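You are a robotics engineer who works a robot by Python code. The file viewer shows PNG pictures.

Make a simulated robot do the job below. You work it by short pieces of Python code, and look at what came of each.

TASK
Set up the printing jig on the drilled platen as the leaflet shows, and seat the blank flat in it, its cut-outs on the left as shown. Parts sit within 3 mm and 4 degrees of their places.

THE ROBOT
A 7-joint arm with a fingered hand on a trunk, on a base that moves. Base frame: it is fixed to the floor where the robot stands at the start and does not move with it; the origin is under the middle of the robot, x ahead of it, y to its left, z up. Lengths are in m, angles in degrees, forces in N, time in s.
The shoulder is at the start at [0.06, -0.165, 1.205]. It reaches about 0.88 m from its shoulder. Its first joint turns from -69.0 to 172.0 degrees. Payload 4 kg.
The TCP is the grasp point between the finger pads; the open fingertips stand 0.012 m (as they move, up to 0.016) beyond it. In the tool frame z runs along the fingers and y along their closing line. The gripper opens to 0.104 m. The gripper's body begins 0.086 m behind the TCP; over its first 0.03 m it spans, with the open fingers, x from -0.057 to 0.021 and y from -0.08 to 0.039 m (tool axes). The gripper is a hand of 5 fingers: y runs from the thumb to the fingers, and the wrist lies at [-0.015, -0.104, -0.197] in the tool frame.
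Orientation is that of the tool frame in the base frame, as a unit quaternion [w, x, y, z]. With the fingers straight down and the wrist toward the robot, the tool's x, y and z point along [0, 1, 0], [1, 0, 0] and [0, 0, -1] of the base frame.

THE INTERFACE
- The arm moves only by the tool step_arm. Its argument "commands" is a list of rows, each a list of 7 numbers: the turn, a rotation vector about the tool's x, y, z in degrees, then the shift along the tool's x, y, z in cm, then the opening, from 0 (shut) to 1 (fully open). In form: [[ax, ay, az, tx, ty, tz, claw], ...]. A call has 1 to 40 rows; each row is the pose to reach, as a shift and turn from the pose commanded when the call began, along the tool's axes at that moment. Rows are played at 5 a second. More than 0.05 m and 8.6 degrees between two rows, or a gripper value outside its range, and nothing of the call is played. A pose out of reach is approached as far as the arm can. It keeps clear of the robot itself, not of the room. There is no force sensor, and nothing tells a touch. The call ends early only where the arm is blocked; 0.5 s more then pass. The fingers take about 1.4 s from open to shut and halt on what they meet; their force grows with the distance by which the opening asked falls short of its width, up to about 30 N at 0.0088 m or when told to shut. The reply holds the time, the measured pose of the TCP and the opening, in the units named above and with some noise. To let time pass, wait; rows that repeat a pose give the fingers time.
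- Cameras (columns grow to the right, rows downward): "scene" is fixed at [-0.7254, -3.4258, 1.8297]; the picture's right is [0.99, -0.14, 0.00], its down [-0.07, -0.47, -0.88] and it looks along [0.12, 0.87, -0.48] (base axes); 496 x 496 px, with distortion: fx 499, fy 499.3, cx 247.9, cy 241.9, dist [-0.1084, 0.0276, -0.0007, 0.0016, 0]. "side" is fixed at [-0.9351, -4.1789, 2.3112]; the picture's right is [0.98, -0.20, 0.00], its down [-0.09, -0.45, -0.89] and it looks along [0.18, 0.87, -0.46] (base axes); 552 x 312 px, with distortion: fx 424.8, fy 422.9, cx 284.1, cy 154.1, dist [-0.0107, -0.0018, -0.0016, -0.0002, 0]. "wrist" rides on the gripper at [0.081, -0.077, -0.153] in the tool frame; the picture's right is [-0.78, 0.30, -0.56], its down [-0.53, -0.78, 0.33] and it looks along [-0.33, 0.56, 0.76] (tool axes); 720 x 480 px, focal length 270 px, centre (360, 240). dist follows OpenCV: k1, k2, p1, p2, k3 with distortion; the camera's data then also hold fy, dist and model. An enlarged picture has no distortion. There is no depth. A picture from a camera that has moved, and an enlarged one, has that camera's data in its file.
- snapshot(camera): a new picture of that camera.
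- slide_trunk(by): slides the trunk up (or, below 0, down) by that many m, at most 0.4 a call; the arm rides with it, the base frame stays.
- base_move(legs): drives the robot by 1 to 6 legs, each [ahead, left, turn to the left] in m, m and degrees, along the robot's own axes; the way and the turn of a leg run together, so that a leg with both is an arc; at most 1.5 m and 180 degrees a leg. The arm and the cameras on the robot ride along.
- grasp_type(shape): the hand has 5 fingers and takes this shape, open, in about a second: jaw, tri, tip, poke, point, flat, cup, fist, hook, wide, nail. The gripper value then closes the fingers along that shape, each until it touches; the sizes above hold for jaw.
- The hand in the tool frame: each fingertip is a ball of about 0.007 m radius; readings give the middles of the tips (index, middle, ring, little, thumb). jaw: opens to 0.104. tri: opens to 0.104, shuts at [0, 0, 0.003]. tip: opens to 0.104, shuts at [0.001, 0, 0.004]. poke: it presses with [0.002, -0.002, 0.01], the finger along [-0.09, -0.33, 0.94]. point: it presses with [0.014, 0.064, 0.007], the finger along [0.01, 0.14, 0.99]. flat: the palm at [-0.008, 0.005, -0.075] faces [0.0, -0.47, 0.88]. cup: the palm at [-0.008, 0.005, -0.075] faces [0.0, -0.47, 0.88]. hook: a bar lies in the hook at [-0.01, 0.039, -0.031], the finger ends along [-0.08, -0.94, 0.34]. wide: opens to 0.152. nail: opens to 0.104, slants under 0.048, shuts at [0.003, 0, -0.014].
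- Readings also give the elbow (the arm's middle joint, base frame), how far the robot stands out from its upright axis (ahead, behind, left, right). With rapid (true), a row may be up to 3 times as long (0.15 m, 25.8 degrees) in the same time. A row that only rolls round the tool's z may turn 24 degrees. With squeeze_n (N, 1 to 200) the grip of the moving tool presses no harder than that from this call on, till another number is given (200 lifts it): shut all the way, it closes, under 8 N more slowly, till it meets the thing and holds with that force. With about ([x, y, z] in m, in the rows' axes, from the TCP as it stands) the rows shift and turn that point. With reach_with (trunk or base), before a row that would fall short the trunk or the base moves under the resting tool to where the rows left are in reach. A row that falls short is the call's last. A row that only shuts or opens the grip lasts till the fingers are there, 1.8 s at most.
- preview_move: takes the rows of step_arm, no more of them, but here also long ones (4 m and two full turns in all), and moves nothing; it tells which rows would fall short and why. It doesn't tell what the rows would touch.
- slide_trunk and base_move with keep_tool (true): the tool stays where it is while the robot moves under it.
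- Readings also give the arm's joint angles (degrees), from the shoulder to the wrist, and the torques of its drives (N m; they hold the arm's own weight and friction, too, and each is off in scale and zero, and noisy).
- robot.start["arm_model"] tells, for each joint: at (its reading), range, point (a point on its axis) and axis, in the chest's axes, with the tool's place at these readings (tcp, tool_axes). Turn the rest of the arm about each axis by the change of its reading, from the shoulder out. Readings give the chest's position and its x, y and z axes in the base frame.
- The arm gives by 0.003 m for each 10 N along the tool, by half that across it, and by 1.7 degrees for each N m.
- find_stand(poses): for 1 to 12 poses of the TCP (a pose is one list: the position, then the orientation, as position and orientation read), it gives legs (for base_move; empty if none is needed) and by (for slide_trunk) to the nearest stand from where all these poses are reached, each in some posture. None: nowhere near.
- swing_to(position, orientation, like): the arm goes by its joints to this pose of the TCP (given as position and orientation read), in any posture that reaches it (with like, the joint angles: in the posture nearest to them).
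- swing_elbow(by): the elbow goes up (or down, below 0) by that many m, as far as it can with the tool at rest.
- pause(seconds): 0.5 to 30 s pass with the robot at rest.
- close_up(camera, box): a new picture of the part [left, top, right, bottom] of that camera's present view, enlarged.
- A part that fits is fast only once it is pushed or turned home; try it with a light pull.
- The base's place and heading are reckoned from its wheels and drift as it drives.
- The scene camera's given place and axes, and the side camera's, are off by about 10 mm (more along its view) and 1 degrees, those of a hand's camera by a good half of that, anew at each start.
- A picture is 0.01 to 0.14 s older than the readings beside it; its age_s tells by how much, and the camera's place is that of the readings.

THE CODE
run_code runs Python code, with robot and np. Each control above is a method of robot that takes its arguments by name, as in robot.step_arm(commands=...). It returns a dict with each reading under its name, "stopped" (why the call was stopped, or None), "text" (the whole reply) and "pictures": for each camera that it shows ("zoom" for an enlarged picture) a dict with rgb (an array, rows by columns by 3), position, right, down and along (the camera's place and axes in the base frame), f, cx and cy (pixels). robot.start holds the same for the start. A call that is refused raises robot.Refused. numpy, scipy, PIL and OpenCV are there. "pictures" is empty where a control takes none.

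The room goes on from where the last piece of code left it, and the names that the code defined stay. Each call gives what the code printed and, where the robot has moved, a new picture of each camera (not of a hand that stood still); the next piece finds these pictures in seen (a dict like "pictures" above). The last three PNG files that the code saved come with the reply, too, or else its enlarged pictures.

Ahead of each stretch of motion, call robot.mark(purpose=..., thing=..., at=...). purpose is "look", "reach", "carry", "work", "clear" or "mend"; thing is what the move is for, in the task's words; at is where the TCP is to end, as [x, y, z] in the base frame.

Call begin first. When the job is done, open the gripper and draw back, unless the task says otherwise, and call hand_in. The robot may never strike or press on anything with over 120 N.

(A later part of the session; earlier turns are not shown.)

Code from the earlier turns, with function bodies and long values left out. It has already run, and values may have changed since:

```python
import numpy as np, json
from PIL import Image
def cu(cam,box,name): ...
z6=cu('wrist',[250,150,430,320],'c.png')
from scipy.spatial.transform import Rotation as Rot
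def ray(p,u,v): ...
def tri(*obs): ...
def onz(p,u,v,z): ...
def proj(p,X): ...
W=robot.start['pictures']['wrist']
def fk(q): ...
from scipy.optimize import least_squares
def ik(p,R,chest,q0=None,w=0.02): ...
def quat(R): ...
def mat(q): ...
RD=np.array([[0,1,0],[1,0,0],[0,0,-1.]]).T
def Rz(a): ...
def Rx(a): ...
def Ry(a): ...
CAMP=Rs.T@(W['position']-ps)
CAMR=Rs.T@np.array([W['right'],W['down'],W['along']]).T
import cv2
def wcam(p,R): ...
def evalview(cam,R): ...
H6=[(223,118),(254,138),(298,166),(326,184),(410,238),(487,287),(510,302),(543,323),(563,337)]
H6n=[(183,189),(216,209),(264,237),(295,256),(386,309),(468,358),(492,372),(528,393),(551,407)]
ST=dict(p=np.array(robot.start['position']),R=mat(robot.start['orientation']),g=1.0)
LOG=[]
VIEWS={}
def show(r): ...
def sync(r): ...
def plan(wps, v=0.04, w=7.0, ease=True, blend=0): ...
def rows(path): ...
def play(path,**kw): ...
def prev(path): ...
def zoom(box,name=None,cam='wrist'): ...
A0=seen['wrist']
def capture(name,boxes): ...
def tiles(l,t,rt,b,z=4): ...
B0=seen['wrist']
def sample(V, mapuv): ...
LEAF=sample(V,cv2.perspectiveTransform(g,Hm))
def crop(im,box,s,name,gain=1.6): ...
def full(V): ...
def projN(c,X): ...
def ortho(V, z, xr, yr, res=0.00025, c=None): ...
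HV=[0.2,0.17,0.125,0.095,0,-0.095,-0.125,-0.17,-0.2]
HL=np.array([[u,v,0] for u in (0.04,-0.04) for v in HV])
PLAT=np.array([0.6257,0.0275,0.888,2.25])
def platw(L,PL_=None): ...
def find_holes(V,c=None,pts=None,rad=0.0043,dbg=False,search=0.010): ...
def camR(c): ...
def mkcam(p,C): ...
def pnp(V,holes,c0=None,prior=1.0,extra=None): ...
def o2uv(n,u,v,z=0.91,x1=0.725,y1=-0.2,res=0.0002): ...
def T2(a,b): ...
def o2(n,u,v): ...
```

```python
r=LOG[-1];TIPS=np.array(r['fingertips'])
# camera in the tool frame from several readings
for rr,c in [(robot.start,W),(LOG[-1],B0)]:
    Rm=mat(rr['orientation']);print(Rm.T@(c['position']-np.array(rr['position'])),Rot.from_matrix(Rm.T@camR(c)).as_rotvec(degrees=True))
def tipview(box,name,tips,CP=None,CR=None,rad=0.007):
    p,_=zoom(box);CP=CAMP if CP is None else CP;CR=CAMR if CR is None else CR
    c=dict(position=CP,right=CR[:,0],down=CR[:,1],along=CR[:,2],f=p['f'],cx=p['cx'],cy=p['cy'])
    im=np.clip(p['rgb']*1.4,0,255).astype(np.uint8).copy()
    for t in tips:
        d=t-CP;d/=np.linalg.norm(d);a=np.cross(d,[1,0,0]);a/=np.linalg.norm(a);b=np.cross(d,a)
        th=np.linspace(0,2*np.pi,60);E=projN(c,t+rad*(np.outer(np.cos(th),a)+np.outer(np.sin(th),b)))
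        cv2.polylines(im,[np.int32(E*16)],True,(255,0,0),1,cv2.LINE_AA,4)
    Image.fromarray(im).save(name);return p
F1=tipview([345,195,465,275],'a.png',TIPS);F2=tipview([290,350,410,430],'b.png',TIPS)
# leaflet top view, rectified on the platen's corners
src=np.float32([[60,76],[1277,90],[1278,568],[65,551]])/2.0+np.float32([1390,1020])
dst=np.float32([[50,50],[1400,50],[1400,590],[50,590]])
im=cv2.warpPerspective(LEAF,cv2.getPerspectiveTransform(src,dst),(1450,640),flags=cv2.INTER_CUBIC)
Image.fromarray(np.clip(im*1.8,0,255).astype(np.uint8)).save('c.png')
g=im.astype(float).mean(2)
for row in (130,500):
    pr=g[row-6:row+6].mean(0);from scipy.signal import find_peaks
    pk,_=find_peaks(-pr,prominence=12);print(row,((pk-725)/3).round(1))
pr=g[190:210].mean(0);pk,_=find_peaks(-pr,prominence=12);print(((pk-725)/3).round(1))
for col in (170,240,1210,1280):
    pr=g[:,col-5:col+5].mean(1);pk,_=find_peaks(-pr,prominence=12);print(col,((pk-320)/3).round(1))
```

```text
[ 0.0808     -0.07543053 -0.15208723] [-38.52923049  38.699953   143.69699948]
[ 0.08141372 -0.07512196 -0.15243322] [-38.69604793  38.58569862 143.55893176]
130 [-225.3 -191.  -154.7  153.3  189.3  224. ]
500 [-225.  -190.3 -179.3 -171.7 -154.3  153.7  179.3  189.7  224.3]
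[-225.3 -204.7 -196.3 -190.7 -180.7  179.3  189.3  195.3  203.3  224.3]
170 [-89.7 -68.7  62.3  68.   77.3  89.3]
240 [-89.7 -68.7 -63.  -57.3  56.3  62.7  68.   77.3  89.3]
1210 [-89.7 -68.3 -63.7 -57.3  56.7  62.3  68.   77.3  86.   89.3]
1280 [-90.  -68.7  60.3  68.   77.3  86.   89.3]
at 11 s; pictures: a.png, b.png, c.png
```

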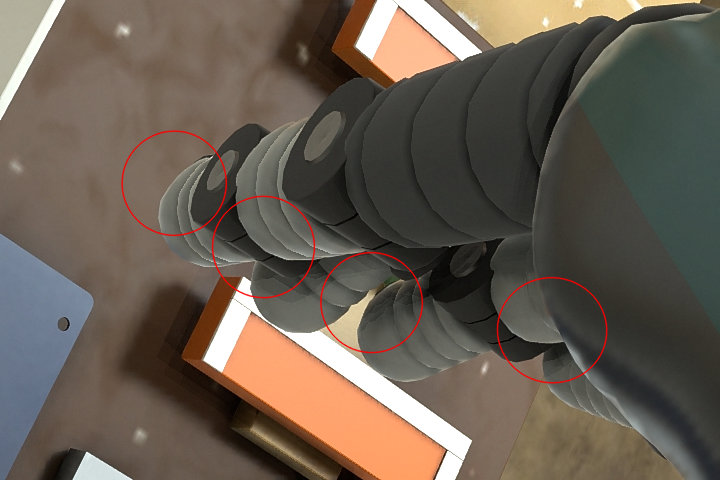

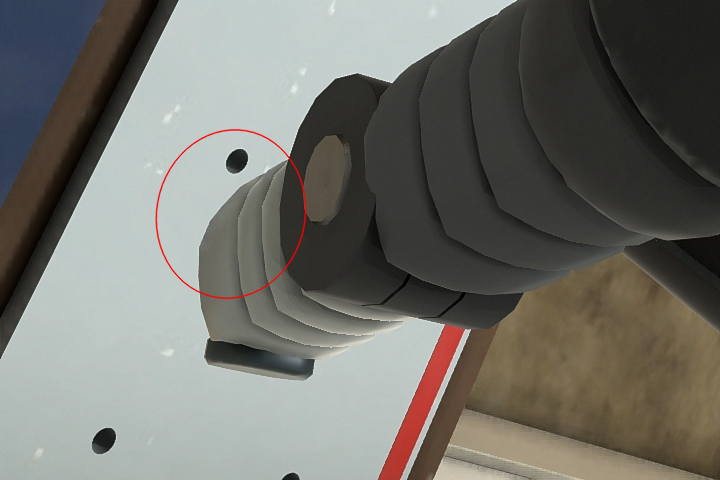

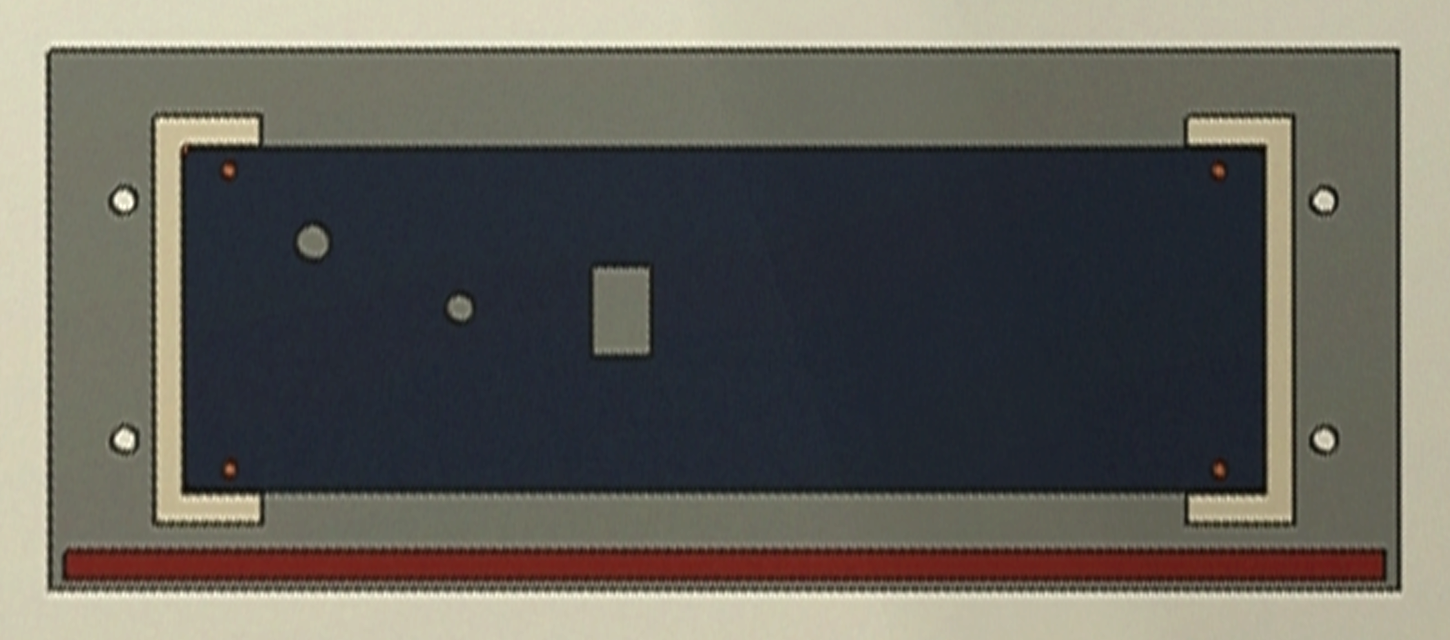

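```python
# start view: holes
V0=[z6]
c0=full(V0)
# approximate platen in the start view's own frame
sv=PLAT.copy();PLAT=np.array([0.6278,0.0214,0.888,2.3]);print([onz(z6,*a,0.888).round(4) for a in (H6[4],H6n[4])])
ctr=(onz(z6,*H6[4],0.888)+onz(z6,*H6n[4],0.888))/2;PLAT[:3]=ctr
h0=find_holes(V0,dbg=False,search=0.012);print(len(h0));PLAT=sv
VIEWS['v0']=dict(tiles=V0,holes=h0,drift=True)
MOUNT=[]
def addmount(rr,c):
    Rm=mat(rr['orientation']);MOUNT.append((Rm.T@(c['position']-np.array(rr['position'])),Rm.T@Rot.from_matrix(camR(c)).as_matrix()))
addmount(robot.start,W);addmount(LOG[-1],B0)
addmount(dict(position=[0.6613,0.0634,1.2492],orientation=[-0.086,0.988,0.127,0.012]),A0)
CAMP=np.mean([m[0] for m in MOUNT],0);CAMR=Rot.from_matrix(np.array([m[1] for m in MOUNT])).mean().as_matrix();print([m[0].round(4) for m in MOUNT])
def z2full(p,u,v): s=p['f']/270.2;return np.array([(u-p['cx'])/s+360,(v-p['cy'])/s+240])
TIPOBS=[(TIPS[0],z2full(F1,211,214),1.0),(TIPS[1],z2full(F1,303,281),1.2),(TIPS[2],z2full(F1,408,331),1.0),(TIPS[4],z2full(F2,274,268),1.8)]
def bundle(names,usetips=True):
    n=len(names)
    def unpack(a): return a[:3]/1000,Rot.from_rotvec(np.radians(a[3:6])).as_matrix(),PLAT+np.r_[a[6:9]/1000,a[9]]
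    def f(a):
        dp,dR,pl=unpack(a);res=[a[:3]/6,a[3:6]/0.6]
        for k,nm in enumerate(names):
            v=VIEWS[nm];c=full(v['tiles']);C=Rot.from_matrix(camR(c)).as_matrix();e=a[10+6*k:16+6*k]
            cam=mkcam(c['position']+C@dp+e[:3]/1000,Rot.from_rotvec(np.radians(e[3:])).as_matrix()@C@dR)
            idx=list(v['holes']);res.append(((projN(cam,platw(HL,pl)[idx])-np.array([v['holes'][i] for i in idx]))/(0.06 if v.get('drift') else 0.03)).ravel())
            res.append(e/(np.array([15,15,.8,.12,.12,1.5]) if v.get('drift') else np.array([.8,.8,.8,.12,.12,.12])))
        if usetips:
            cam=mkcam(CAMP+CAMR@dp,CAMR@dR)
            for t,uv,s in TIPOBS: res.append((projN(cam,t)-uv)/s)
        return np.concatenate(res)
    s=least_squares(f,np.zeros(10+6*n));sd=np.sqrt(np.diag(np.linalg.inv(s.jac.T@s.jac)))
    dp,dR,pl=unpack(s.x)
    print('mount',s.x[:6].round(2),'sd',sd[:6].round(2),'tool shift mm',(CAMR@dp*1000).round(1));print('platen',pl.round(4),sd[6:10].round(2),'cost',round(s.cost,1))
    for k,nm in enumerate(names): print(' ',nm,s.x[10+6*k:16+6*k].round(2))
    if usetips: print('  tips',s.fun[-2*len(TIPOBS):].round(1))
    return dp,dR,pl
_=bundle(['v0','v1','v2'],False)
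DP,DR,pl=bundle(['v0','v1','v2'])
```

```text
[array([0.6685, 0.023 , 0.888 ]), array([0.5891, 0.0196, 0.888 ])]
18
[array([ 0.0808, -0.0754, -0.1521]), array([ 0.0814, -0.0751, -0.1524]), array([ 0.0811, -0.076 , -0.1528])]
mount [-1.13 -5.33  2.62 -0.19 -0.2   0.27] sd [5.27 2.98 3.31 0.13 0.08 0.18] tool shift mm [2.9 5.3 0.8]
platen [0.6306 0.0258 0.8846 2.0317] [3.93 3.27 4.7  0.2 ] cost 4.4
  v0 [-1.26  1.64 -0.14 -0.03  0.    0.02]
  v1 [ 0.07 -0.2   0.65  0.04  0.01  0.01]
  v2 [-0.07  0.19 -0.52 -0.04 -0.03 -0.03]
mount [-3.98 -4.94  2.68 -0.18 -0.21  0.24] sd [0.54 0.7  1.53 0.12 0.08 0.16] tool shift mm [4.8 4.1 2.6]
platen [0.6324 0.0274 0.883  2.0534] [1.12 1.04 1.37 0.18] cost 5.1
  v0 [ 1.47  1.24 -0.01 -0.03 -0.01  0.01]
  v1 [ 0.11 -0.34  0.57  0.04  0.01  0.  ]
  v2 [-0.11  0.34 -0.56 -0.04 -0.02 -0.03]
  tips [-0.2 -0.  -0.5 -0.6  0.1  0.2  0.5  0.3]
at 11 s; pictures: none, as the robot has not moved
```

```python
OLD=PLAT.copy()
def toplat(X,q=None):
    q=PLAT if q is None else q
    return (np.array(X)-q[:3])@Rz(q[3])
for nm,X in [('A',(0.642,-0.2642,0.9052)),('G',(0.645,-0.3346,0.9035)),('B',(0.6477,-0.4038,0.9052)),('blank holes',(0.7461,0.102,0.8896)),('',(0.7591,-0.2281,0.8894))]: print(nm,toplat(X,OLD).round(4))
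PLAT=pl.copy()
def truecam(c):
    C=Rot.from_matrix(camR(c)).as_matrix();return mkcam(c['position']+C@DP,C@DR)
def Rtool(yaw): return Rz(PLAT[3]+yaw)@RD
PA=platw(np.array([0.005,-0.292,0.0]));print(PA)
hov=PA+[0,0,0.062]
path=plan([(np.array([0.77,-0.18,1.185]),Rx(10)@Rtool(-90),0.8),(hov+[0.005,0.004,0.05],Rtool(-90),0.5),(hov,Rtool(-90),0.5,0.03)],blend=2)
prev(path)
robot.mark(purpose='reach',thing='first orange nest',at=[float(x) for x in PA+[0,0,0.017]])
r=play(path);print(r['fingertips'])
```

```text
A [ 0.0048 -0.2921  0.0172]
G [ 0.0051 -0.3626  0.0155]
B [ 0.0051 -0.4318  0.0172]
blank holes [0.1232 0.0697 0.0016]
 [ 0.1233 -0.2606  0.0014]
[ 0.6478351  -0.26419804  0.88300774]
every row is in reach
fingertips at the last pose, as now bent (base frame): [[0.653, -0.321, 0.943], [0.637, -0.323, 0.942], [0.62, -0.323, 0.946], [0.604, -0.322, 0.965], [0.643, -0.204, 0.944]]
{'stopped': None, 'clock': 15.3, 'position': [0.6451, -0.2636, 0.9472], 'orientation': [0.001, 1.0, 0.019, 0.001], 'gripper_width': 0.0521, 'joint angles': [92.5, 64.7, -129.1, 120.3, -122.7, 93.4, -18.1], 'joint torques': [10.06, 0.01, 4.88, 1.17, -0.13, 0.65, -0.02], 'elbow': [0.5184, -0.4025, 1.3201], 'robot x, y, heading': [0.2204, 0.0182, 9.5], 'chest position': [0.2239, 0.016, 1.325]}
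err mm [-2.7  0.6  2.2] deg [-0.11 -0.12  0.12]
[[0.0063, 0.0333, 0.0042], [-0.0111, 0.0329, 0.0037], [-0.0266, 0.0343, -0.0001], [-0.042, 0.0349, -0.013], [0.0002, -0.0338, 0.003]]
at 15 s; pictures: scene, wrist, side
```

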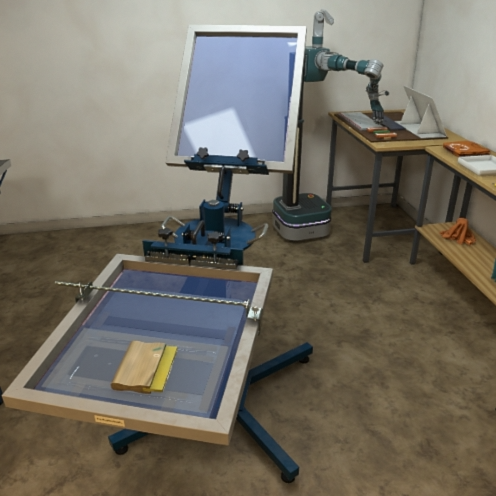

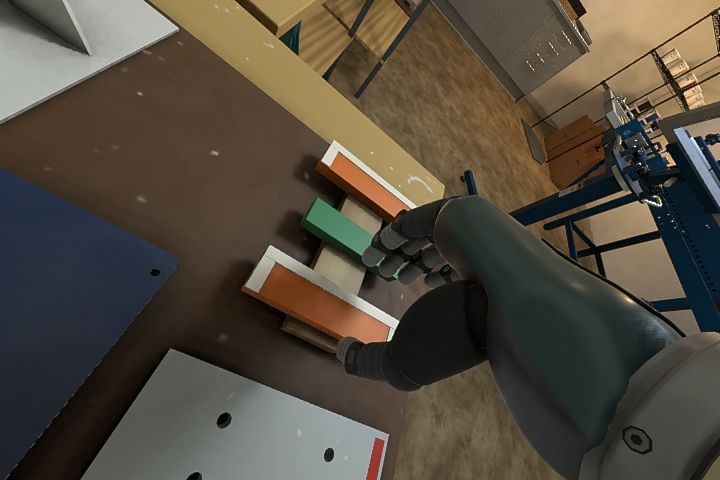

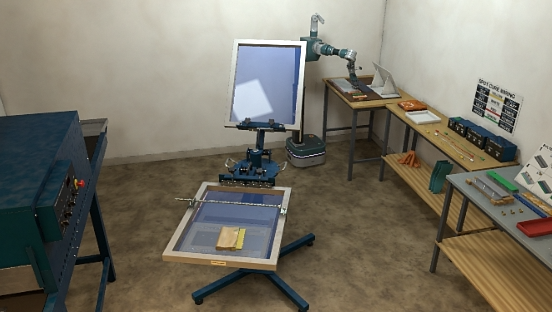

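```python
ST['p']=ST['p']+np.array([-2.5,0.8,2.5])/1000
addmount(LOG[-1],seen['wrist'])
S=4
def canvas(V):
    g=np.stack(np.meshgrid((np.arange(720*S)+0.5)/S,(np.arange(480*S)+0.5)/S),-1).astype(np.float32)
    return sample(V,g)
def edge_pts(im,c,A,B,n=25,rng=3.0,minc=14,trim=0.04):
    # measured picture points (full-picture px) of the 3D edge A-B
    t=np.linspace(trim,1-trim,n);X=A+np.outer(t,B-A);uv=projN(c,X);d=projN(c,B)-projN(c,A);d/=np.linalg.norm(d);nn=np.array([-d[1],d[0]])
    s=np.arange(-rng,rng+1e-6,0.0625);out=[]
    for ti,p in zip(t,uv):
        if not(4<p[0]<716 and 4<p[1]<476): continue
        P=p+s[:,None,None]*nn+np.linspace(-1,1,9)[None,:,None]*d
        pr=cv2.remap(im,(P[...,0]*S-0.5).astype(np.float32),(P[...,1]*S-0.5).astype(np.float32),cv2.INTER_LINEAR).astype(np.float32)
        if (pr.sum(2)==0).any(): continue
        pr=cv2.GaussianBlur(pr.mean(1)[:,None,:],(0,0),sigmaX=0.01,sigmaY=2.5)[:,0]
        g=np.linalg.norm(np.gradient(pr,axis=0),axis=1);k=g.argmax()
        if k<3 or k>len(s)-4: continue
        if np.linalg.norm(pr[min(k+10,len(s)-1)]-pr[max(k-10,0)])<minc: continue
        o=0.5*(g[k-1]-g[k+1])/(g[k-1]-2*g[k]+g[k+1]+1e-9)
        out.append(p+(s[k]+o*0.0625)*nn)
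    return np.array(out).reshape(-1,2)
def ldist(c,A,B,uv):
    a,b=projN(c,A),projN(c,B);d=(b-a)/np.linalg.norm(b-a);return (uv-a)@np.array([-d[1],d[0]])
v=VIEWS['v1'];v['im']=canvas(v['tiles']);v['cam']=pnp(v['tiles'],v['holes'],truecam(full(v['tiles'])))
def meas(v,A,B,ax,**k):
    A,B=np.array(A,float),np.array(B,float)
    uv=edge_pts(v['im'],v['cam'],platw(A),platw(B),**k)
    L=np.array([toplat(onz(v['cam'],*p,PLAT[2]+A[2])) for p in uv]);
    if len(L)<3: return None
    o=1-ax;co=np.polyfit(L[:,o]-L[:,o].mean(),L[:,ax],1)
    return round(np.median(L[:,ax])*1000,2),round(np.std(L[:,ax])*1000,2),round(np.degrees(co[0]),2),len(L)
print('far',meas(v,(.09,-.225,0),(.09,.225,0),0),'near',meas(v,(-.09,-.225,0),(-.09,.225,0),0,rng=1))
print('left',meas(v,(-.09,.225,0),(.09,.225,0),1),'right',meas(v,(-.09,-.225,0),(.09,-.225,0),1))
print('stripe',meas(v,(-.077,-.22,0),(-.077,.22,0),0,rng=1.5),meas(v,(-.087,-.22,0),(-.087,.22,0),0,rng=1),meas(v,(-.087,.22,0),(-.077,.22,0),1,n=5,trim=.3,rng=1.5),meas(v,(-.087,-.22,0),(-.077,-.22,0),1,n=5,trim=.3,rng=1.2))
print('blank',[meas(v,*a) for a in [((.116,-.275,.0015),(.116,.085,.0015),0),((.23,-.275,.0015),(.23,.085,.0015),0),((.116,.085,.0015),(.23,.085,.0015),1),((.116,-.275,.0015),(.23,-.275,.0015),1)]])
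V3=capture('v3',tiles(80,130,440,480,z=4));v=VIEWS['v3'];v['im']=canvas(V3)
v['holes']=find_holes(V3,truecam(full(V3)),dbg=True)
Image.fromarray(v['im'][130*S:480*S,80*S:440*S]).save('a.png')
```

```text
pnp n 18 shift [ 0.11 -0.4   0.59  0.04  0.01  0.  ] sd [0.91 0.43 0.23 0.04 0.1  0.01] rms px 0.008
far (np.float64(90.2), np.float64(0.05), np.float64(-0.0), 25) near (np.float64(-90.07), np.float64(0.01), np.float64(0.0), 25)
left (np.float64(225.06), np.float64(0.01), np.float64(0.0), 25) right (np.float64(-225.1), np.float64(0.06), np.float64(-0.01), 25)
stripe (np.float64(-77.01), np.float64(0.02), np.float64(0.0), 25) (np.float64(-86.97), np.float64(0.01), np.float64(-0.0), 25) (np.float64(219.97), np.float64(0.0), np.float64(-0.02), 5) (np.float64(-219.96), np.float64(0.01), np.float64(-0.51), 5)
blank [(np.float64(115.71), np.float64(1.08), np.float64(-0.23), 25), (np.float64(231.06), np.float64(1.04), np.float64(0.2), 25), (np.float64(84.9), np.float64(0.04), np.float64(0.01), 25), (np.float64(-275.35), np.float64(0.06), np.float64(-0.01), 25)]
8 [-0.21 -0.02  0.  ] 8.45 0.25
17 [-0.16 -0.04  0.  ] 8.43 0.23
at 15 s; pictures: a.png
```

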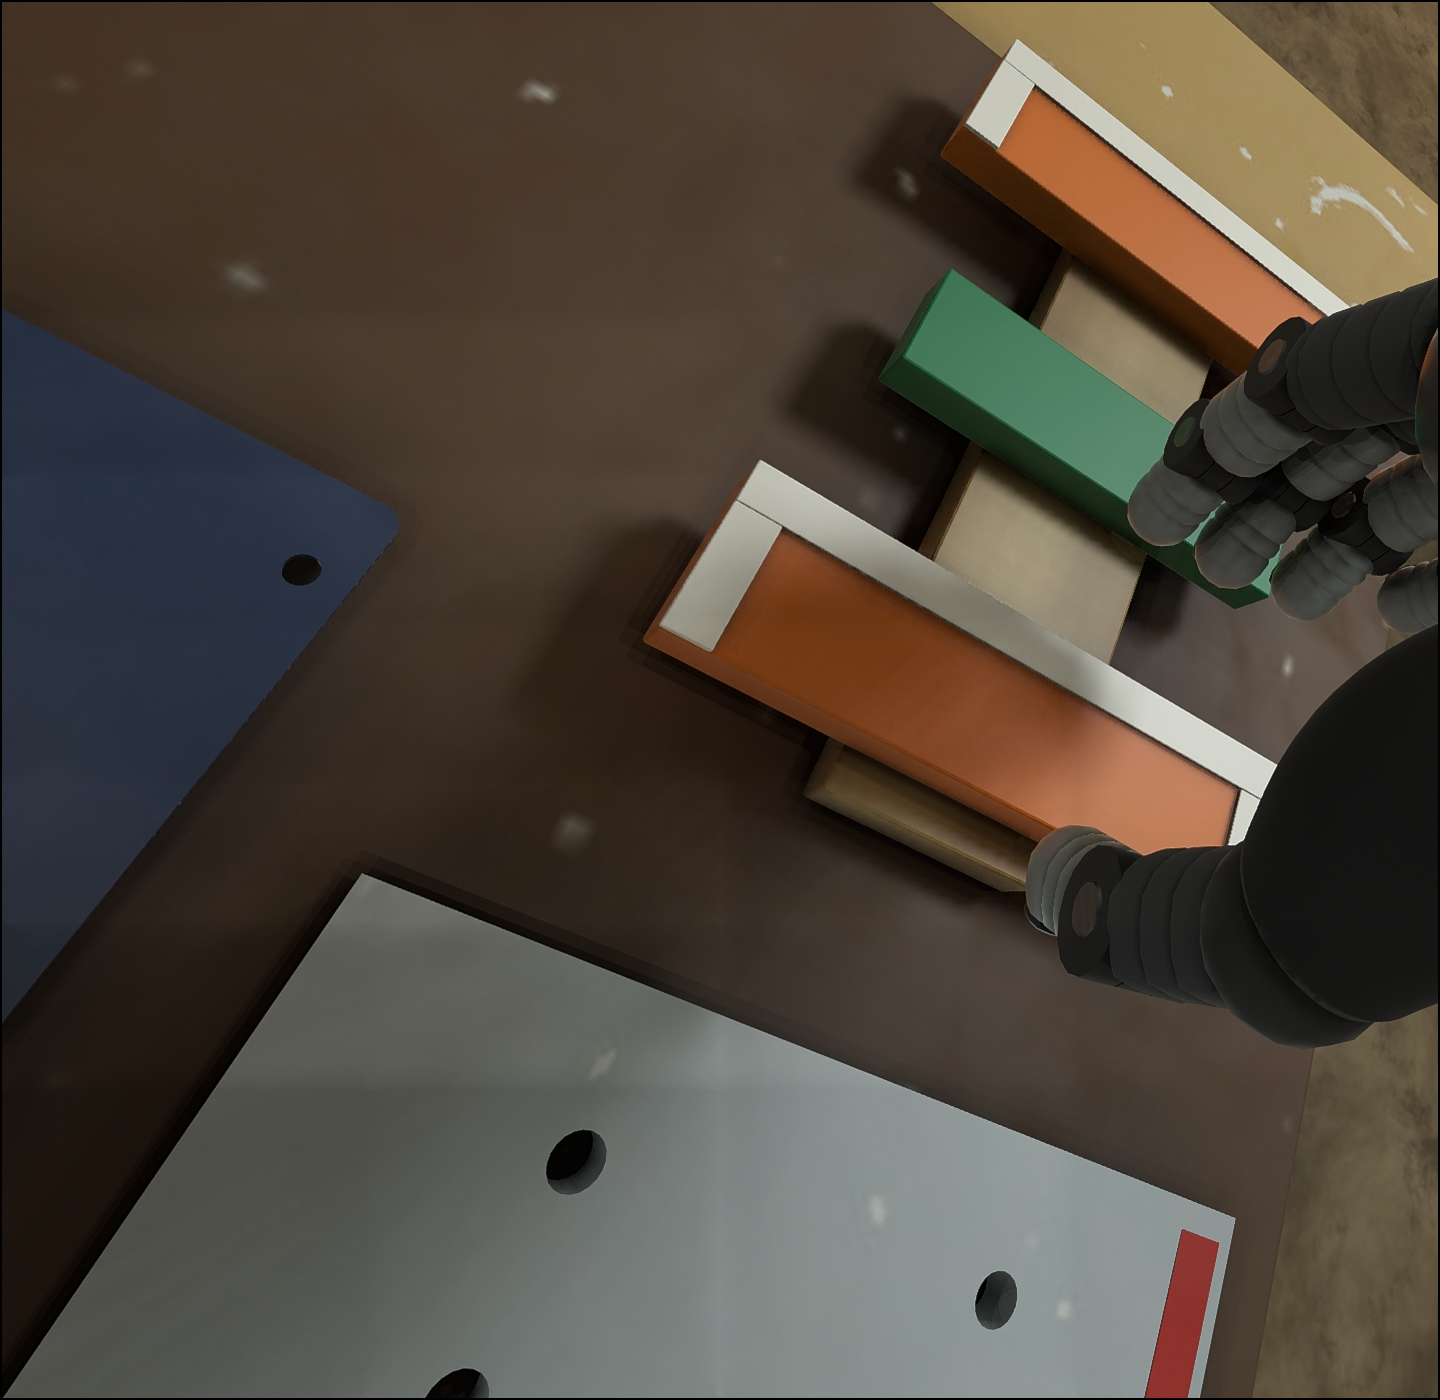

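```python
PE={'far':((.09,-.225,0),(.09,.225,0)),'near':((-.09,-.225,0),(-.09,.225,0)),'left':((-.09,.225,0),(.09,.225,0)),'right':((-.09,-.225,0),(.09,-.225,0)),
    's1':((-.077,-.22,0),(-.077,.22,0)),'s2':((-.087,-.22,0),(-.087,.22,0))}
def ransac_line(uv,c,A,B,tol=0.12,maxang=1.5):
    if len(uv)<4: return uv[:0]
    a,b=projN(c,A),projN(c,B);d0=(b-a)/np.linalg.norm(b-a);best=np.zeros(len(uv),bool)
    for i in range(len(uv)):
        for j in range(i+1,len(uv)):
            d=uv[j]-uv[i];L=np.linalg.norm(d)
            if L<1e-6: continue
            d/=L
            if abs(d[0]*d0[1]-d[1]*d0[0])>np.radians(maxang): continue
            m=abs((uv-uv[i])@np.array([-d[1],d[0]]))<tol
            if m.sum()>best.sum(): best=m
    return uv[best] if best.sum()>=4 else uv[:0]
def clipseg(c,A,B):
    t=np.linspace(0,1,200);X=A+np.outer(t,B-A);ok=((X-c['position'])@c['along'])>0.04;uv=projN(c,X)
    ok&=(uv[:,0]>4)&(uv[:,0]<716)&(uv[:,1]>4)&(uv[:,1]<476)
    if ok.sum()<4: return None
    return X[ok][0],X[ok][-1]
def platlines(v,c,rng=1.6,names=None):
    out={}
    for k,(A,B) in PE.items():
        if names and k not in names: continue
        sg=clipseg(c,platw(np.array(A)),platw(np.array(B)))
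        if sg is None: continue
        uv=ransac_line(edge_pts(v['im'],c,*sg,n=40,rng=rng,minc=30,trim=0.02),c,*sg)
        if len(uv)>=5: out[k]=(toplat(sg[0]),toplat(sg[1]),uv)
    return out
def platres(v,cam,pl=None,sg=0.03):
    res=[];idx=list(v['holes'])
    if idx: res.append(((projN(cam,platw(HL,pl)[idx])-np.array([v['holes'][i] for i in idx]))/sg).ravel())
    for k,(A,B,uv) in v.get('lines',{}).items(): res.append(ldist(cam,platw(A,pl),platw(B,pl),uv)/(sg*1.5*np.sqrt(len(uv))))
    return np.concatenate(res)
def pnp2(v,c0):
    C0=Rot.from_matrix(camR(c0)).as_matrix()
    def cam(a): return mkcam(c0['position']+a[:3]/1000,Rot.from_rotvec(np.radians(a[3:])).as_matrix()@C0)
    s=least_squares(lambda a:np.r_[platres(v,cam(a)),a[:3]/2,a[3:]/0.3],np.zeros(6),loss='soft_l1')
    sd=np.sqrt(np.diag(np.linalg.inv(s.jac.T@s.jac)))
    print('pnp holes',list(v['holes']),'lines',{k:(len(x[2]),round(float(ldist(cam(s.x),platw(x[0]),platw(x[1]),x[2]).mean()),2)) for k,x in v['lines'].items()},'\n shift',s.x.round(2),'sd',sd.round(2),'cost',round(s.cost,1))
    return cam(s.x)
def locate(v,names=None,rng=1.6):
    c=truecam(full(v['tiles']));v['holes']=find_holes(v['tiles'],c);v['lines']={}
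    c1=pnp2(v,c) if len(v['holes'])>=1 else c
    v['lines']=platlines(v,c1,rng,names);v['cam']=pnp2(v,c);return v['cam']
def bundle(names,usetips=True):
    n=len(names)
    def unpack(a): return a[:3]/1000,Rot.from_rotvec(np.radians(a[3:6])).as_matrix(),PLAT+np.r_[a[6:9]/1000,a[9]]
    def f(a):
        dp,dR,pl=unpack(a);res=[a[:3]/6,a[3:6]/0.6]
        for k,nm in enumerate(names):
            v=VIEWS[nm];c=full(v['tiles']);C=Rot.from_matrix(camR(c)).as_matrix();e=a[10+6*k:16+6*k]
            cam=mkcam(c['position']+C@dp+e[:3]/1000,Rot.from_rotvec(np.radians(e[3:])).as_matrix()@C@dR)
            res.append(platres(v,cam,pl,0.06 if v.get('drift') else 0.04))
            res.append(e/(np.array([15,15,.6,.1,.1,1.5]) if v.get('drift') else np.array([.6,.6,.6,.1,.1,.1])))
        if usetips:
            cam=mkcam(CAMP+CAMR@dp,CAMR@dR)
            for t,uv,s in TIPOBS: res.append((projN(cam,t)-uv)/s)
        return np.concatenate(res)
    s=least_squares(f,np.zeros(10+6*n));sd=np.sqrt(np.diag(np.linalg.inv(s.jac.T@s.jac)))
    dp,dR,pl=unpack(s.x)
    print('mount',s.x[:6].round(2),'sd',sd[:6].round(2),'tool shift mm',(CAMR@dp*1000).round(1));print('platen',pl.round(4),sd[6:10].round(2),'cost',round(s.cost,1))
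    for k,nm in enumerate(names): print(' ',nm,s.x[10+6*k:16+6*k].round(2))
    if usetips: print('  tips',s.fun[-2*len(TIPOBS):].round(1))
    return dp,dR,pl
v=VIEWS['v3'];locate(v)
CAMP=np.mean([m[0] for m in MOUNT],0);CAMR=Rot.from_matrix(np.array([m[1] for m in MOUNT])).mean().as_matrix();print([m[0].round(4) for m in MOUNT])
T3=np.array(LOG[-1]['fingertips'])
F3=tipview([325,220,445,300],'a.png',T3,CAMP+CAMR@DP,CAMR@DR);F4=tipview([300,310,420,390],'b.png',T3,CAMP+CAMR@DP,CAMR@DR)
_=bundle(['v0','v1','v2','v3'],False);_=bundle(['v0','v1','v2','v3'])
for nm in ('v1','v3'):
    v=VIEWS[nm];print(nm)
    for z in (0.0172,):
        print(' outer',meas(v,(-.05,-.310,z),(.07,-.310,z),1),'inner',meas(v,(-.05,-.301,z),(.06,-.301,z),1),'far',meas(v,(.073,-.31,z),(.073,-.274,z),0,n=10),'far inner',meas(v,(.0626,-.30,z),(.0626,-.274,z),0,n=10),'open',meas(v,(.063,-.274,z),(.073,-.274,z),1,n=6,trim=.25))
```

```text
pnp holes [8, 17] lines {} 
 shift [ 0.23 -0.01  0.16  0.   -0.   -0.01] sd [0.8  0.98 0.78 0.26 0.25 0.03] cost 0.0
pnp holes [8, 17] lines {'far': (36, 0.01), 'near': (40, 0.01), 'right': (40, 0.03), 's1': (40, 0.05), 's2': (40, -0.08)} 
 shift [ 0.37 -0.22 -0.13  0.07  0.05 -0.01] sd [0.19 0.67 0.17 0.18 0.05 0.02] cost 3.1
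[array([ 0.0808, -0.0754, -0.1521]), array([ 0.0814, -0.0751, -0.1524]), array([ 0.0811, -0.076 , -0.1528]), array([ 0.0824, -0.076 , -0.1515])]
mount [-3.04 -5.59  3.23 -0.21 -0.19  0.28] sd [2.97 2.25 2.41 0.09 0.06 0.13] tool shift mm [4.3 5.2 2.3]
platen [0.6318 0.0264 0.8832 2.0046] [2.8  2.06 2.77 0.14] cost 6.1
  v0 [ 0.07  1.06 -0.06 -0.02 -0.    0.02]
  v1 [ 0.04 -0.13  0.61  0.03  0.01  0.01]
  v2 [-0.14  0.13 -0.38 -0.04 -0.04 -0.03]
  v3 [ 0.09 -0.01 -0.17  0.01  0.02 -0.  ]
mount [-3.6  -5.05  2.79 -0.2  -0.19  0.26] sd [0.5  0.62 1.42 0.09 0.06 0.11] tool shift mm [4.6 4.4 2.4]
platen [0.6321 0.0272 0.8832 2.0248] [1.04 0.84 1.22 0.12] cost 6.8
  v0 [ 1.    1.46 -0.   -0.03 -0.01  0.01]
  v1 [ 0.09 -0.19  0.58  0.03  0.    0.01]
  v2 [-0.21  0.21 -0.51 -0.04 -0.04 -0.03]
  v3 [ 0.12 -0.02 -0.06  0.01  0.02 -0.  ]
  tips [-0.2 -0.  -0.5 -0.5  0.1  0.2  0.5  0.4]
v1
 outer (np.float64(-310.16), np.float64(0.07), np.float64(-0.05), 25) inner (np.float64(-300.81), np.float64(0.03), np.float64(0.03), 25) far (np.float64(72.96), np.float64(0.03), np.float64(0.06), 10) far inner (np.float64(62.94), np.float64(0.02), np.float64(-0.14), 10) open (np.float64(-274.12), np.float64(0.02), np.float64(0.44), 6)
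v3
 outer (np.float64(-309.92), np.float64(0.05), np.float64(0.02), 24) inner (np.float64(-300.6), np.float64(0.04), np.float64(0.07), 25) far (np.float64(72.96), np.float64(0.06), np.float64(0.2), 10) far inner (np.float64(63.03), np.float64(0.01), np.float64(-0.04), 10) open (np.float64(-273.7), np.float64(0.01), np.float64(0.05), 6)
at 15 s; pictures: a.png, b.png
```

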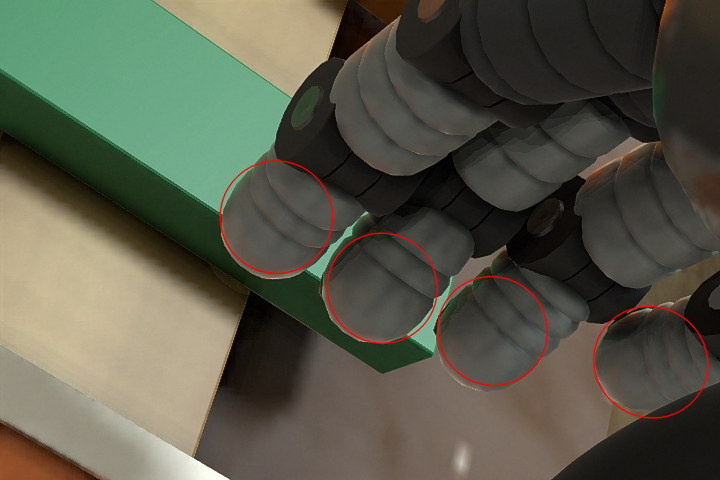

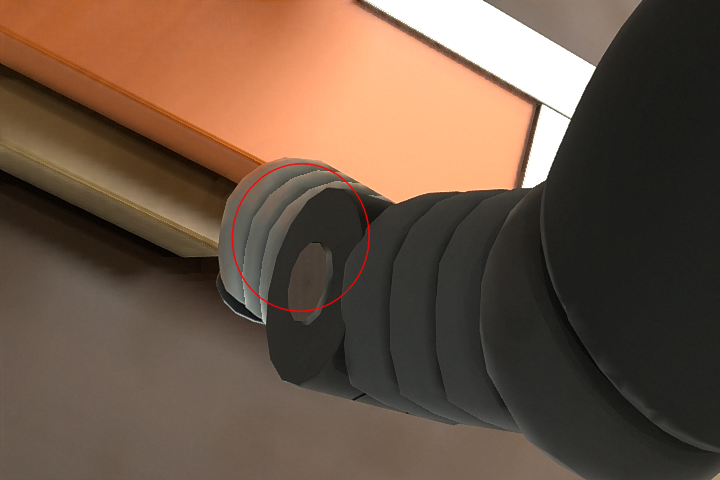

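```python
DP,DR,PLAT=bundle(['v0','v1','v2','v3'])
PA=platw(np.array([0.005,-0.292,0.0145]))
path=plan([(PA,Rtool(-90),0.5)],v=0.018)
path+=[(PA,Rtool(-90),0.5),(PA,Rtool(-90),0.22)]
r=play(path,squeeze_n=25);print(r['fingertips'])
```

```text
mount [-3.6  -5.05  2.79 -0.2  -0.19  0.26] sd [0.5  0.62 1.42 0.09 0.06 0.11] tool shift mm [4.6 4.4 2.4]
platen [0.6321 0.0272 0.8832 2.0248] [1.04 0.84 1.22 0.12] cost 6.8
  v0 [ 1.    1.46 -0.   -0.03 -0.01  0.01]
  v1 [ 0.09 -0.19  0.58  0.03  0.    0.01]
  v2 [-0.21  0.21 -0.51 -0.04 -0.04 -0.03]
  v3 [ 0.12 -0.02 -0.06  0.01  0.02 -0.  ]
  tips [-0.2 -0.  -0.5 -0.5  0.1  0.2  0.5  0.4]
{'stopped': None, 'clock': 17.7, 'position': [0.6486, -0.2637, 0.8974], 'orientation': [0.003, 1.0, 0.019, 0.002], 'gripper_width': 0.0313, 'joint angles': [82.6, 61.7, -125.7, 114.3, -126.8, 89.7, -16.5], 'joint torques': [9.24, 0.97, 4.04, 1.65, -0.09, 0.26, 0.03], 'elbow': [0.5278, -0.3909, 1.2891], 'robot x, y, heading': [0.2204, 0.0182, 9.5], 'chest position': [0.2236, 0.016, 1.3247]}
err mm [ 1.2  0.7 -0.3] deg [-0.34 -0.24  0.15]
[[0.0061, 0.0235, 0.0046], [-0.0113, 0.024, 0.0039], [-0.0274, 0.0221, 0.0005], [-0.0432, 0.0196, -0.012], [0.0006, -0.0227, 0.0027]]
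at 18 s; pictures: scene, wrist, side
```

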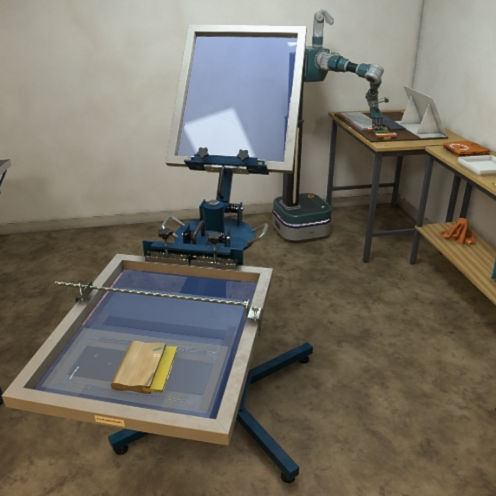

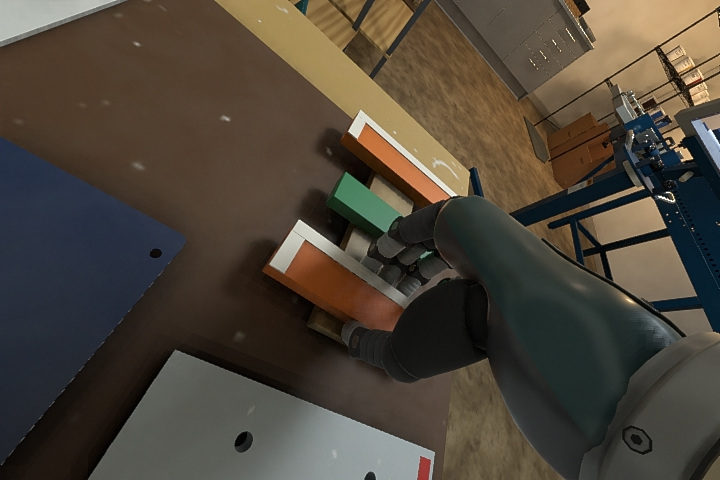

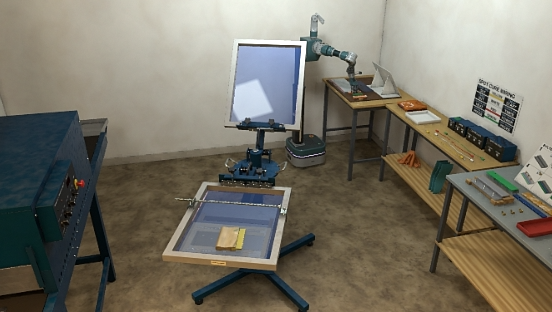

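```python
addmount(LOG[-1],seen['wrist'])
mm=lambda *a:np.array(a,float)/1000
# nest in its own frame: a along, b across (+b the open side), z up from its underside
NEST={'outer':(mm(-68,-18,15.6),mm(68,-18,15.6)),'end':(mm(68,-18,15.6),mm(68,18,15.6)),'inner':(mm(-58,-9,15.6),mm(58,-9,15.6)),
 'endin':(mm(58,-9,15.6),mm(58,18,15.6)),'endopen':(mm(58,18,15.6),mm(68,18,15.6)),'top':(mm(-58,18,14),mm(58,18,14)),'bot':(mm(-68,18,0),mm(68,18,0))}
def fitobj(v,model,p0,R0_,rngs=(3,1.2,0.7),prior=(3,3),name=None,box=None,cam=None,n=30,minc=14):
    c=cam or v['cam'];p,R=np.array(p0,float),R0_.copy()
    for rng in rngs:
        obs={}
        for k,(A,B) in model.items():
            sg=clipseg(c,p+R@A,p+R@B)
            if sg is None: continue
            L=np.linalg.norm(projN(c,sg[0])-projN(c,sg[1]))
            uv=ransac_line(edge_pts(v['im'],c,*sg,n=n if L>25 else 8,rng=rng,minc=minc,trim=min(0.3,2.5/L)),c,*sg,tol=0.15,maxang=4 if rng>2 else 2)
            if len(uv)>=4: obs[k]=uv
        def pose(a): return p0+a[:3]/1000,Rot.from_rotvec(np.radians(a[3:])).as_matrix()@R0_
        def f(a):
            p,R=pose(a);return np.concatenate([ldist(c,p+R@model[k][0],p+R@model[k][1],uv)/(0.06*np.sqrt(len(uv)/2)) for k,uv in obs.items()]+[a[:3]/prior[0],a[3:]/prior[1]])
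        s=least_squares(f,np.zeros(6),loss='cauchy',f_scale=0.7) if rng<2 else least_squares(f,np.zeros(6),loss='soft_l1');p,R=pose(s.x)
    sd=np.sqrt(np.diag(np.linalg.pinv(s.jac.T@s.jac)))
    print('fit',{k:(len(uv),round(float(ldist(c,p+R@model[k][0],p+R@model[k][1],uv).mean()),2)) for k,uv in obs.items()},'sd',sd.round(2))
    print(' in platen mm',(toplat(p)*1000).round(2),'euler zyx',Rot.from_matrix(Rz(PLAT[3]).T@R).as_euler('ZYX',degrees=True).round(2))
    if name:
        im=v['im'].copy()
        for k,(A,B) in model.items():
            a,b=projN(c,p+R@A)*S-.5,projN(c,p+R@B)*S-.5;cv2.line(im,tuple(np.int32(a*16)),tuple(np.int32(b*16)),(0,255,255),1,cv2.LINE_AA,4)
        for uv in obs.values():
            for q in uv: cv2.circle(im,tuple(np.int32((q*S-.5)*16)),24,(255,0,255),-1,cv2.LINE_AA,4)
        Image.fromarray(im[box[1]*S:box[3]*S,box[0]*S:box[2]*S]).save(name)
    return p,R
def toolpose(c):
    # tool pose from a located camera
    C=camR(c)@(CAMR@DR).T;return c['position']-C@(CAMP+CAMR@DP),C
def newview(name,boxes,**k):
    V=capture(name,boxes);v=VIEWS[name];v['im']=canvas(V);locate(v,**k);tp,tR=toolpose(v['cam'])
    print('tool by camera - commanded mm',((tp-ST['p'])*1000).round(2),'deg',np.degrees(Rot.from_matrix(tR@ST['R'].T).as_rotvec()).round(2));v['tool']=(tp,tR);return v
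def inhand(v,p,R):
    tp,tR=v['tool'];a,B=tR.T@(p-tp),tR.T@R;print(' in tool mm',(a*1000).round(2));return a,B
v=VIEWS['v3'];v['cam']=pnp2(v,truecam(full(v['tiles'])))
_=fitobj(v,NEST,platw(mm(5,-292,2)),Rz(PLAT[3]))
v=newview('g1',tiles(90,200,450,480,z=4))
p,R=fitobj(v,NEST,platw(mm(5,-292,2)),Rz(PLAT[3]),name='a.png',box=(240,200,450,380));HA=inhand(v,p,R)
```

```text
pnp holes [8, 17] lines {'far': (36, 0.01), 'near': (40, 0.01), 'right': (40, 0.03), 's1': (40, 0.05), 's2': (40, -0.08)} 
 shift [ 0.21 -0.23 -0.15  0.06  0.04 -0.  ] sd [0.19 0.67 0.17 0.18 0.05 0.02] cost 3.1
fit {'outer': (28, 0.08), 'end': (30, 0.01), 'inner': (30, -0.21), 'endin': (30, -0.01), 'endopen': (8, -0.04), 'top': (20, 0.09), 'bot': (20, -0.01)} sd [0.16 0.12 0.35 0.19 0.38 0.11]
 in platen mm [ 4.8900e+00 -2.9282e+02 -7.0000e-02] euler zyx [ 0.12 -0.2  -1.58]
pnp holes [8] lines {} 
 shift [ 1.42 -0.52 -0.43 -0.04 -0.09  0.  ] sd [1.1  0.86 2.01 0.28 0.3  0.3 ] cost 0.3
pnp holes [8] lines {'far': (39, 0.01), 'near': (40, 0.04), 'right': (40, -0.02), 's1': (40, 0.08), 's2': (40, -0.12)} 
 shift [ 1.74 -0.28  0.36 -0.14 -0.06  0.03] sd [0.15 0.74 0.15 0.26 0.05 0.02] cost 6.3
tool by camera - commanded mm [0.93 0.32 0.65] deg [-0.33 -0.14  0.14]
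fit {'outer': (23, 0.01), 'end': (29, -0.02), 'inner': (24, -0.01), 'endin': (30, 0.01), 'bot': (14, 0.02)} sd [0.11 0.15 0.23 0.47 0.27 0.15]
 in platen mm [   5.23 -293.93   -0.54] euler zyx [-2.71 -0.96 -3.8 ]
 in tool mm [-0.75  2.12 15.71]
at 18 s; pictures: a.png
```

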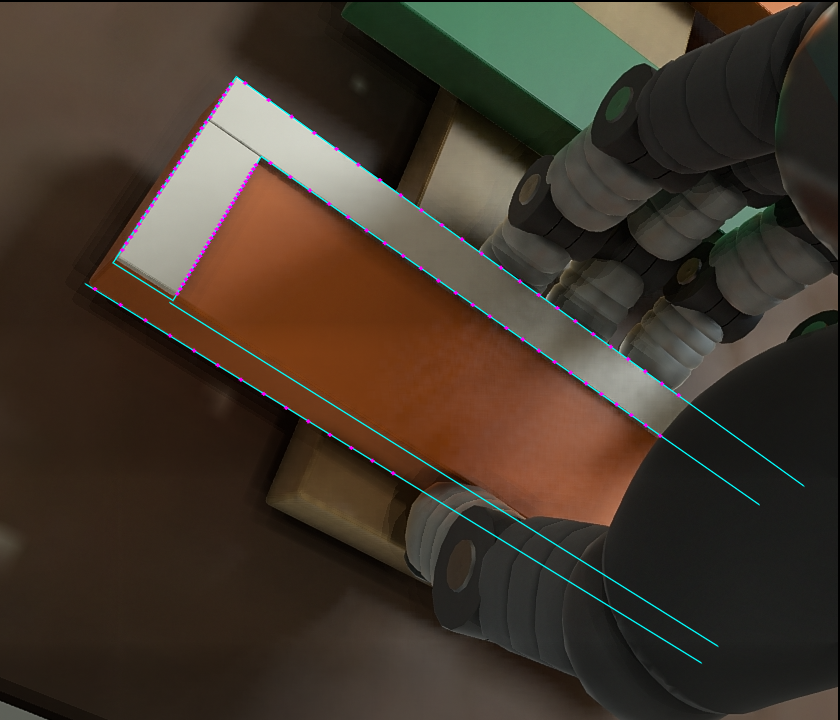

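```python
for nm in ('v1','v2'):
    v=VIEWS[nm]
    if 'im' not in v: v['im']=canvas(v['tiles'])
    locate(v,rng=0.9)
def triline(names,A,B,ax,rng=1.3,minc=14):
    # edge parallel to a platen axis; solve the other in-plane coordinate (ax) and height
    obs=[]
    for nm in names:
        v=VIEWS[nm];c=v['cam'];sg=clipseg(c,platw(A),platw(B))
        if sg is None: continue
        uv=ransac_line(edge_pts(v['im'],c,*sg,n=30,rng=rng,minc=minc,trim=0.1),c,*sg)
        if len(uv)>=6: obs.append((nm,c,uv))
    def f(a):
        d=np.zeros(3);d[ax]=a[0];d[2]=a[1];d/=1000
        return np.r_[[ldist(c,platw(A+d),platw(B+d),uv).mean()/0.05 for _,c,uv in obs],a/5]
    s=least_squares(f,np.zeros(2));sd=np.sqrt(np.diag(np.linalg.inv(s.jac.T@s.jac)))
    return (round(A[ax]*1000+s.x[0],2),round(A[2]*1000+s.x[1],2)),sd.round(2),[(o[0],len(o[2])) for o in obs],s.fun[:-2].round(1)
for ctr,names in [(mm(5,-292,1.6),['v1','v2','v3']),(mm(5,-432,1.6),['v1','v2','v3','g1'])]:
    for k,(A,B) in list(NEST.items())+[('endbot',(mm(68,-18,0),mm(68,18,0))),('nearin',(mm(-58,-9,15.6),mm(-58,18,15.6))),('near',(mm(-68,-18,15.6),mm(-68,18,15.6)))]:
        ax=0 if abs(A[0]-B[0])<1e-9 else 1
        print(k,*triline(names,A+ctr,B+ctr,ax))
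    print()
ctr=mm(5,-362,1.6)
for k,(A,B) in {'right':(mm(-53,-13.5,14),mm(53,-13.5,14)),'top':(mm(-53,13.5,14),mm(53,13.5,14)),'bot':(mm(-53,13.5,0),mm(53,13.5,0)),'end':(mm(53.5,-13.5,14),mm(53.5,13.5,14)),'near':(mm(-53.5,-13.5,14),mm(-53.5,13.5,14))}.items():
    ax=0 if abs(A[0]-B[0])<1e-9 else 1
    print('green',k,*triline(['v1','v3','g1'],A+ctr,B+ctr,ax,rng=2))
Image.fromarray(VIEWS['g1']['im'][205*S:300*S,250*S:345*S]).resize((950,950),Image.LANCZOS).save('a.png')
```

```text
pnp holes [0, 1, 2, 3, 4, 5, 6, 7, 8, 9, 10, 11, 12, 13, 14, 15, 16, 17] lines {} 
 shift [ 0.04 -0.33  0.62  0.04 -0.    0.01] sd [0.54 0.26 0.14 0.03 0.06 0.01] cost 1.1
pnp holes [0, 1, 2, 3, 4, 5, 6, 7, 8, 9, 10, 11, 12, 13, 14, 15, 16, 17] lines {'far': (40, 0.12), 'near': (40, -0.03), 'left': (40, -0.03), 'right': (40, 0.03), 's1': (40, -0.0), 's2': (40, 0.02)} 
 shift [-0.02 -0.27  0.58  0.04 -0.01  0.01] sd [0.47 0.24 0.13 0.02 0.05 0.01] cost 5.7
pnp holes [1, 2, 3, 4, 5, 6, 7, 8, 10, 11, 12, 14, 15, 16, 17] lines {} 
 shift [-0.19  0.26 -0.52 -0.04 -0.04 -0.03] sd [0.33 0.32 0.27 0.02 0.04 0.02] cost 0.4
pnp holes [1, 2, 3, 4, 5, 6, 7, 8, 10, 11, 12, 14, 15, 16, 17] lines {'far': (40, 0.03), 'near': (15, -0.02), 'right': (40, 0.03), 's1': (16, -0.01), 's2': (15, -0.01)} 
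 shift [-0.38  0.18 -0.43 -0.04 -0.05 -0.03] sd [0.27 0.31 0.23 0.02 0.03 0.02] cost 1.4
outer (np.float64(-309.74), np.float64(17.63)) [0.2  0.42] [('v1', 30), ('v2', 23), ('v3', 28)] [ 0.5  1.2 -0.6]
end (np.float64(72.97), np.float64(17.5)) [0.04 0.24] [('v1', 30), ('v2', 30), ('v3', 30)] [-0.1 -0.   0. ]
inner (np.float64(-300.52), np.float64(17.48)) [0.18 0.4 ] [('v1', 30), ('v2', 28), ('v3', 30)] [ 0.4  1.3 -0.6]
endin (np.float64(63.04), np.float64(17.36)) [0.05 0.26] [('v1', 30), ('v2', 30), ('v3', 30)] [-0.8 -0.1  0.3]
endopen (np.float64(-273.51), np.float64(17.98)) [0.1  0.32] [('v1', 30), ('v2', 30), ('v3', 30)] [ 0.1  3.5 -1. ]
top (np.float64(-274.83), np.float64(15.18)) [0.11 0.34] [('v1', 27), ('v2', 30), ('v3', 14)] [-0.1 -1.4  0.4]
bot (np.float64(-274.07), np.float64(2.26)) [0.1  0.34] [('v1', 23), ('v2', 30), ('v3', 21)] [ 0.   0.6 -0.2]
endbot (np.float64(72.9), np.float64(2.3)) [0.04 0.25] [('v1', 23), ('v2', 30), ('v3', 30)] [-5.4 -0.4  1.8]
nearin (np.float64(-54.45), np.float64(15.47)) [0.2  0.29] [('v1', 14), ('v2', 30), ('v3', 16)] [-0.8 -2.6  1.2]
near (np.float64(-63.07), np.float64(17.26)) [3.38 3.69] [('v2', 30)] [-0.]

outer (np.float64(-450.52), np.float64(16.59)) [0.31 0.29] [('v1', 30), ('v2', 13), ('v3', 30)] [ 1.6 -0.2 -0.6]
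end (np.float64(72.9), np.float64(17.41)) [0.06 0.26] [('v1', 30), ('v2', 30), ('v3', 30)] [ 0.4  0.  -0.2]
inner (np.float64(-441.21), np.float64(16.57)) [0.31 0.3 ] [('v1', 30), ('v2', 10), ('v3', 30)] [ 1.6 -0.2 -0.6]
endin (np.float64(63.03), np.float64(17.34)) [0.07 0.28] [('v1', 30), ('v2', 30), ('v3', 30)] [-0.8 -0.1  0.4]
endopen (np.float64(-414.31), np.float64(16.91)) [0.31 0.33] [('v1', 30), ('v2', 30), ('v3', 30)] [ 1.   0.  -0.4]
top (np.float64(-413.78), np.float64(16.01)) [3.51 3.55] [('v1', 30), ('v3', 25)] [ 1.6 -0.7]
bot (np.float64(-411.91), np.float64(4.37)) [2.66 2.86] [('v1', 17), ('v3', 14)] [ 0.8 -0.3]
endbot (np.float64(71.85), np.float64(0.76)) [0.06 0.27] [('v1', 21), ('v2', 30), ('v3', 17)] [ 2.6  0.2 -1.1]
nearin (np.float64(-53.26), np.float64(17.28)) [1.41 4.8 ] [('v1', 30)] [-0.]
near (np.float64(-63.1), np.float64(17.23)) [1.5  4.77] [('v1', 30)] [-0.]

green right (np.float64(-375.16), np.float64(16.32)) [0.31 0.33] [('v1', 30), ('v3', 21), ('g1', 6)] [ 0.7 -0.1 -0.1]
green top (np.float64(-348.27), np.float64(16.14)) [0.27 0.34] [('v1', 30), ('v3', 20), ('g1', 16)] [-1.  -0.   0.3]
green bot (np.float64(-350.86), np.float64(-2.11)) [0.3  0.41] [('v1', 17), ('v3', 12), ('g1', 7)] [-30.2  -3.   12.2]
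green end (np.float64(58.55), np.float64(17.22)) [0.23 1.5 ] [('v1', 30), ('v3', 30)] [ 0.1 -0. ]
green near (np.float64(-49.77), np.float64(12.34)) [0.23 0.36] [('v1', 30), ('v3', 8)] [-0.1  0. ]
at 18 s; pictures: a.png
```

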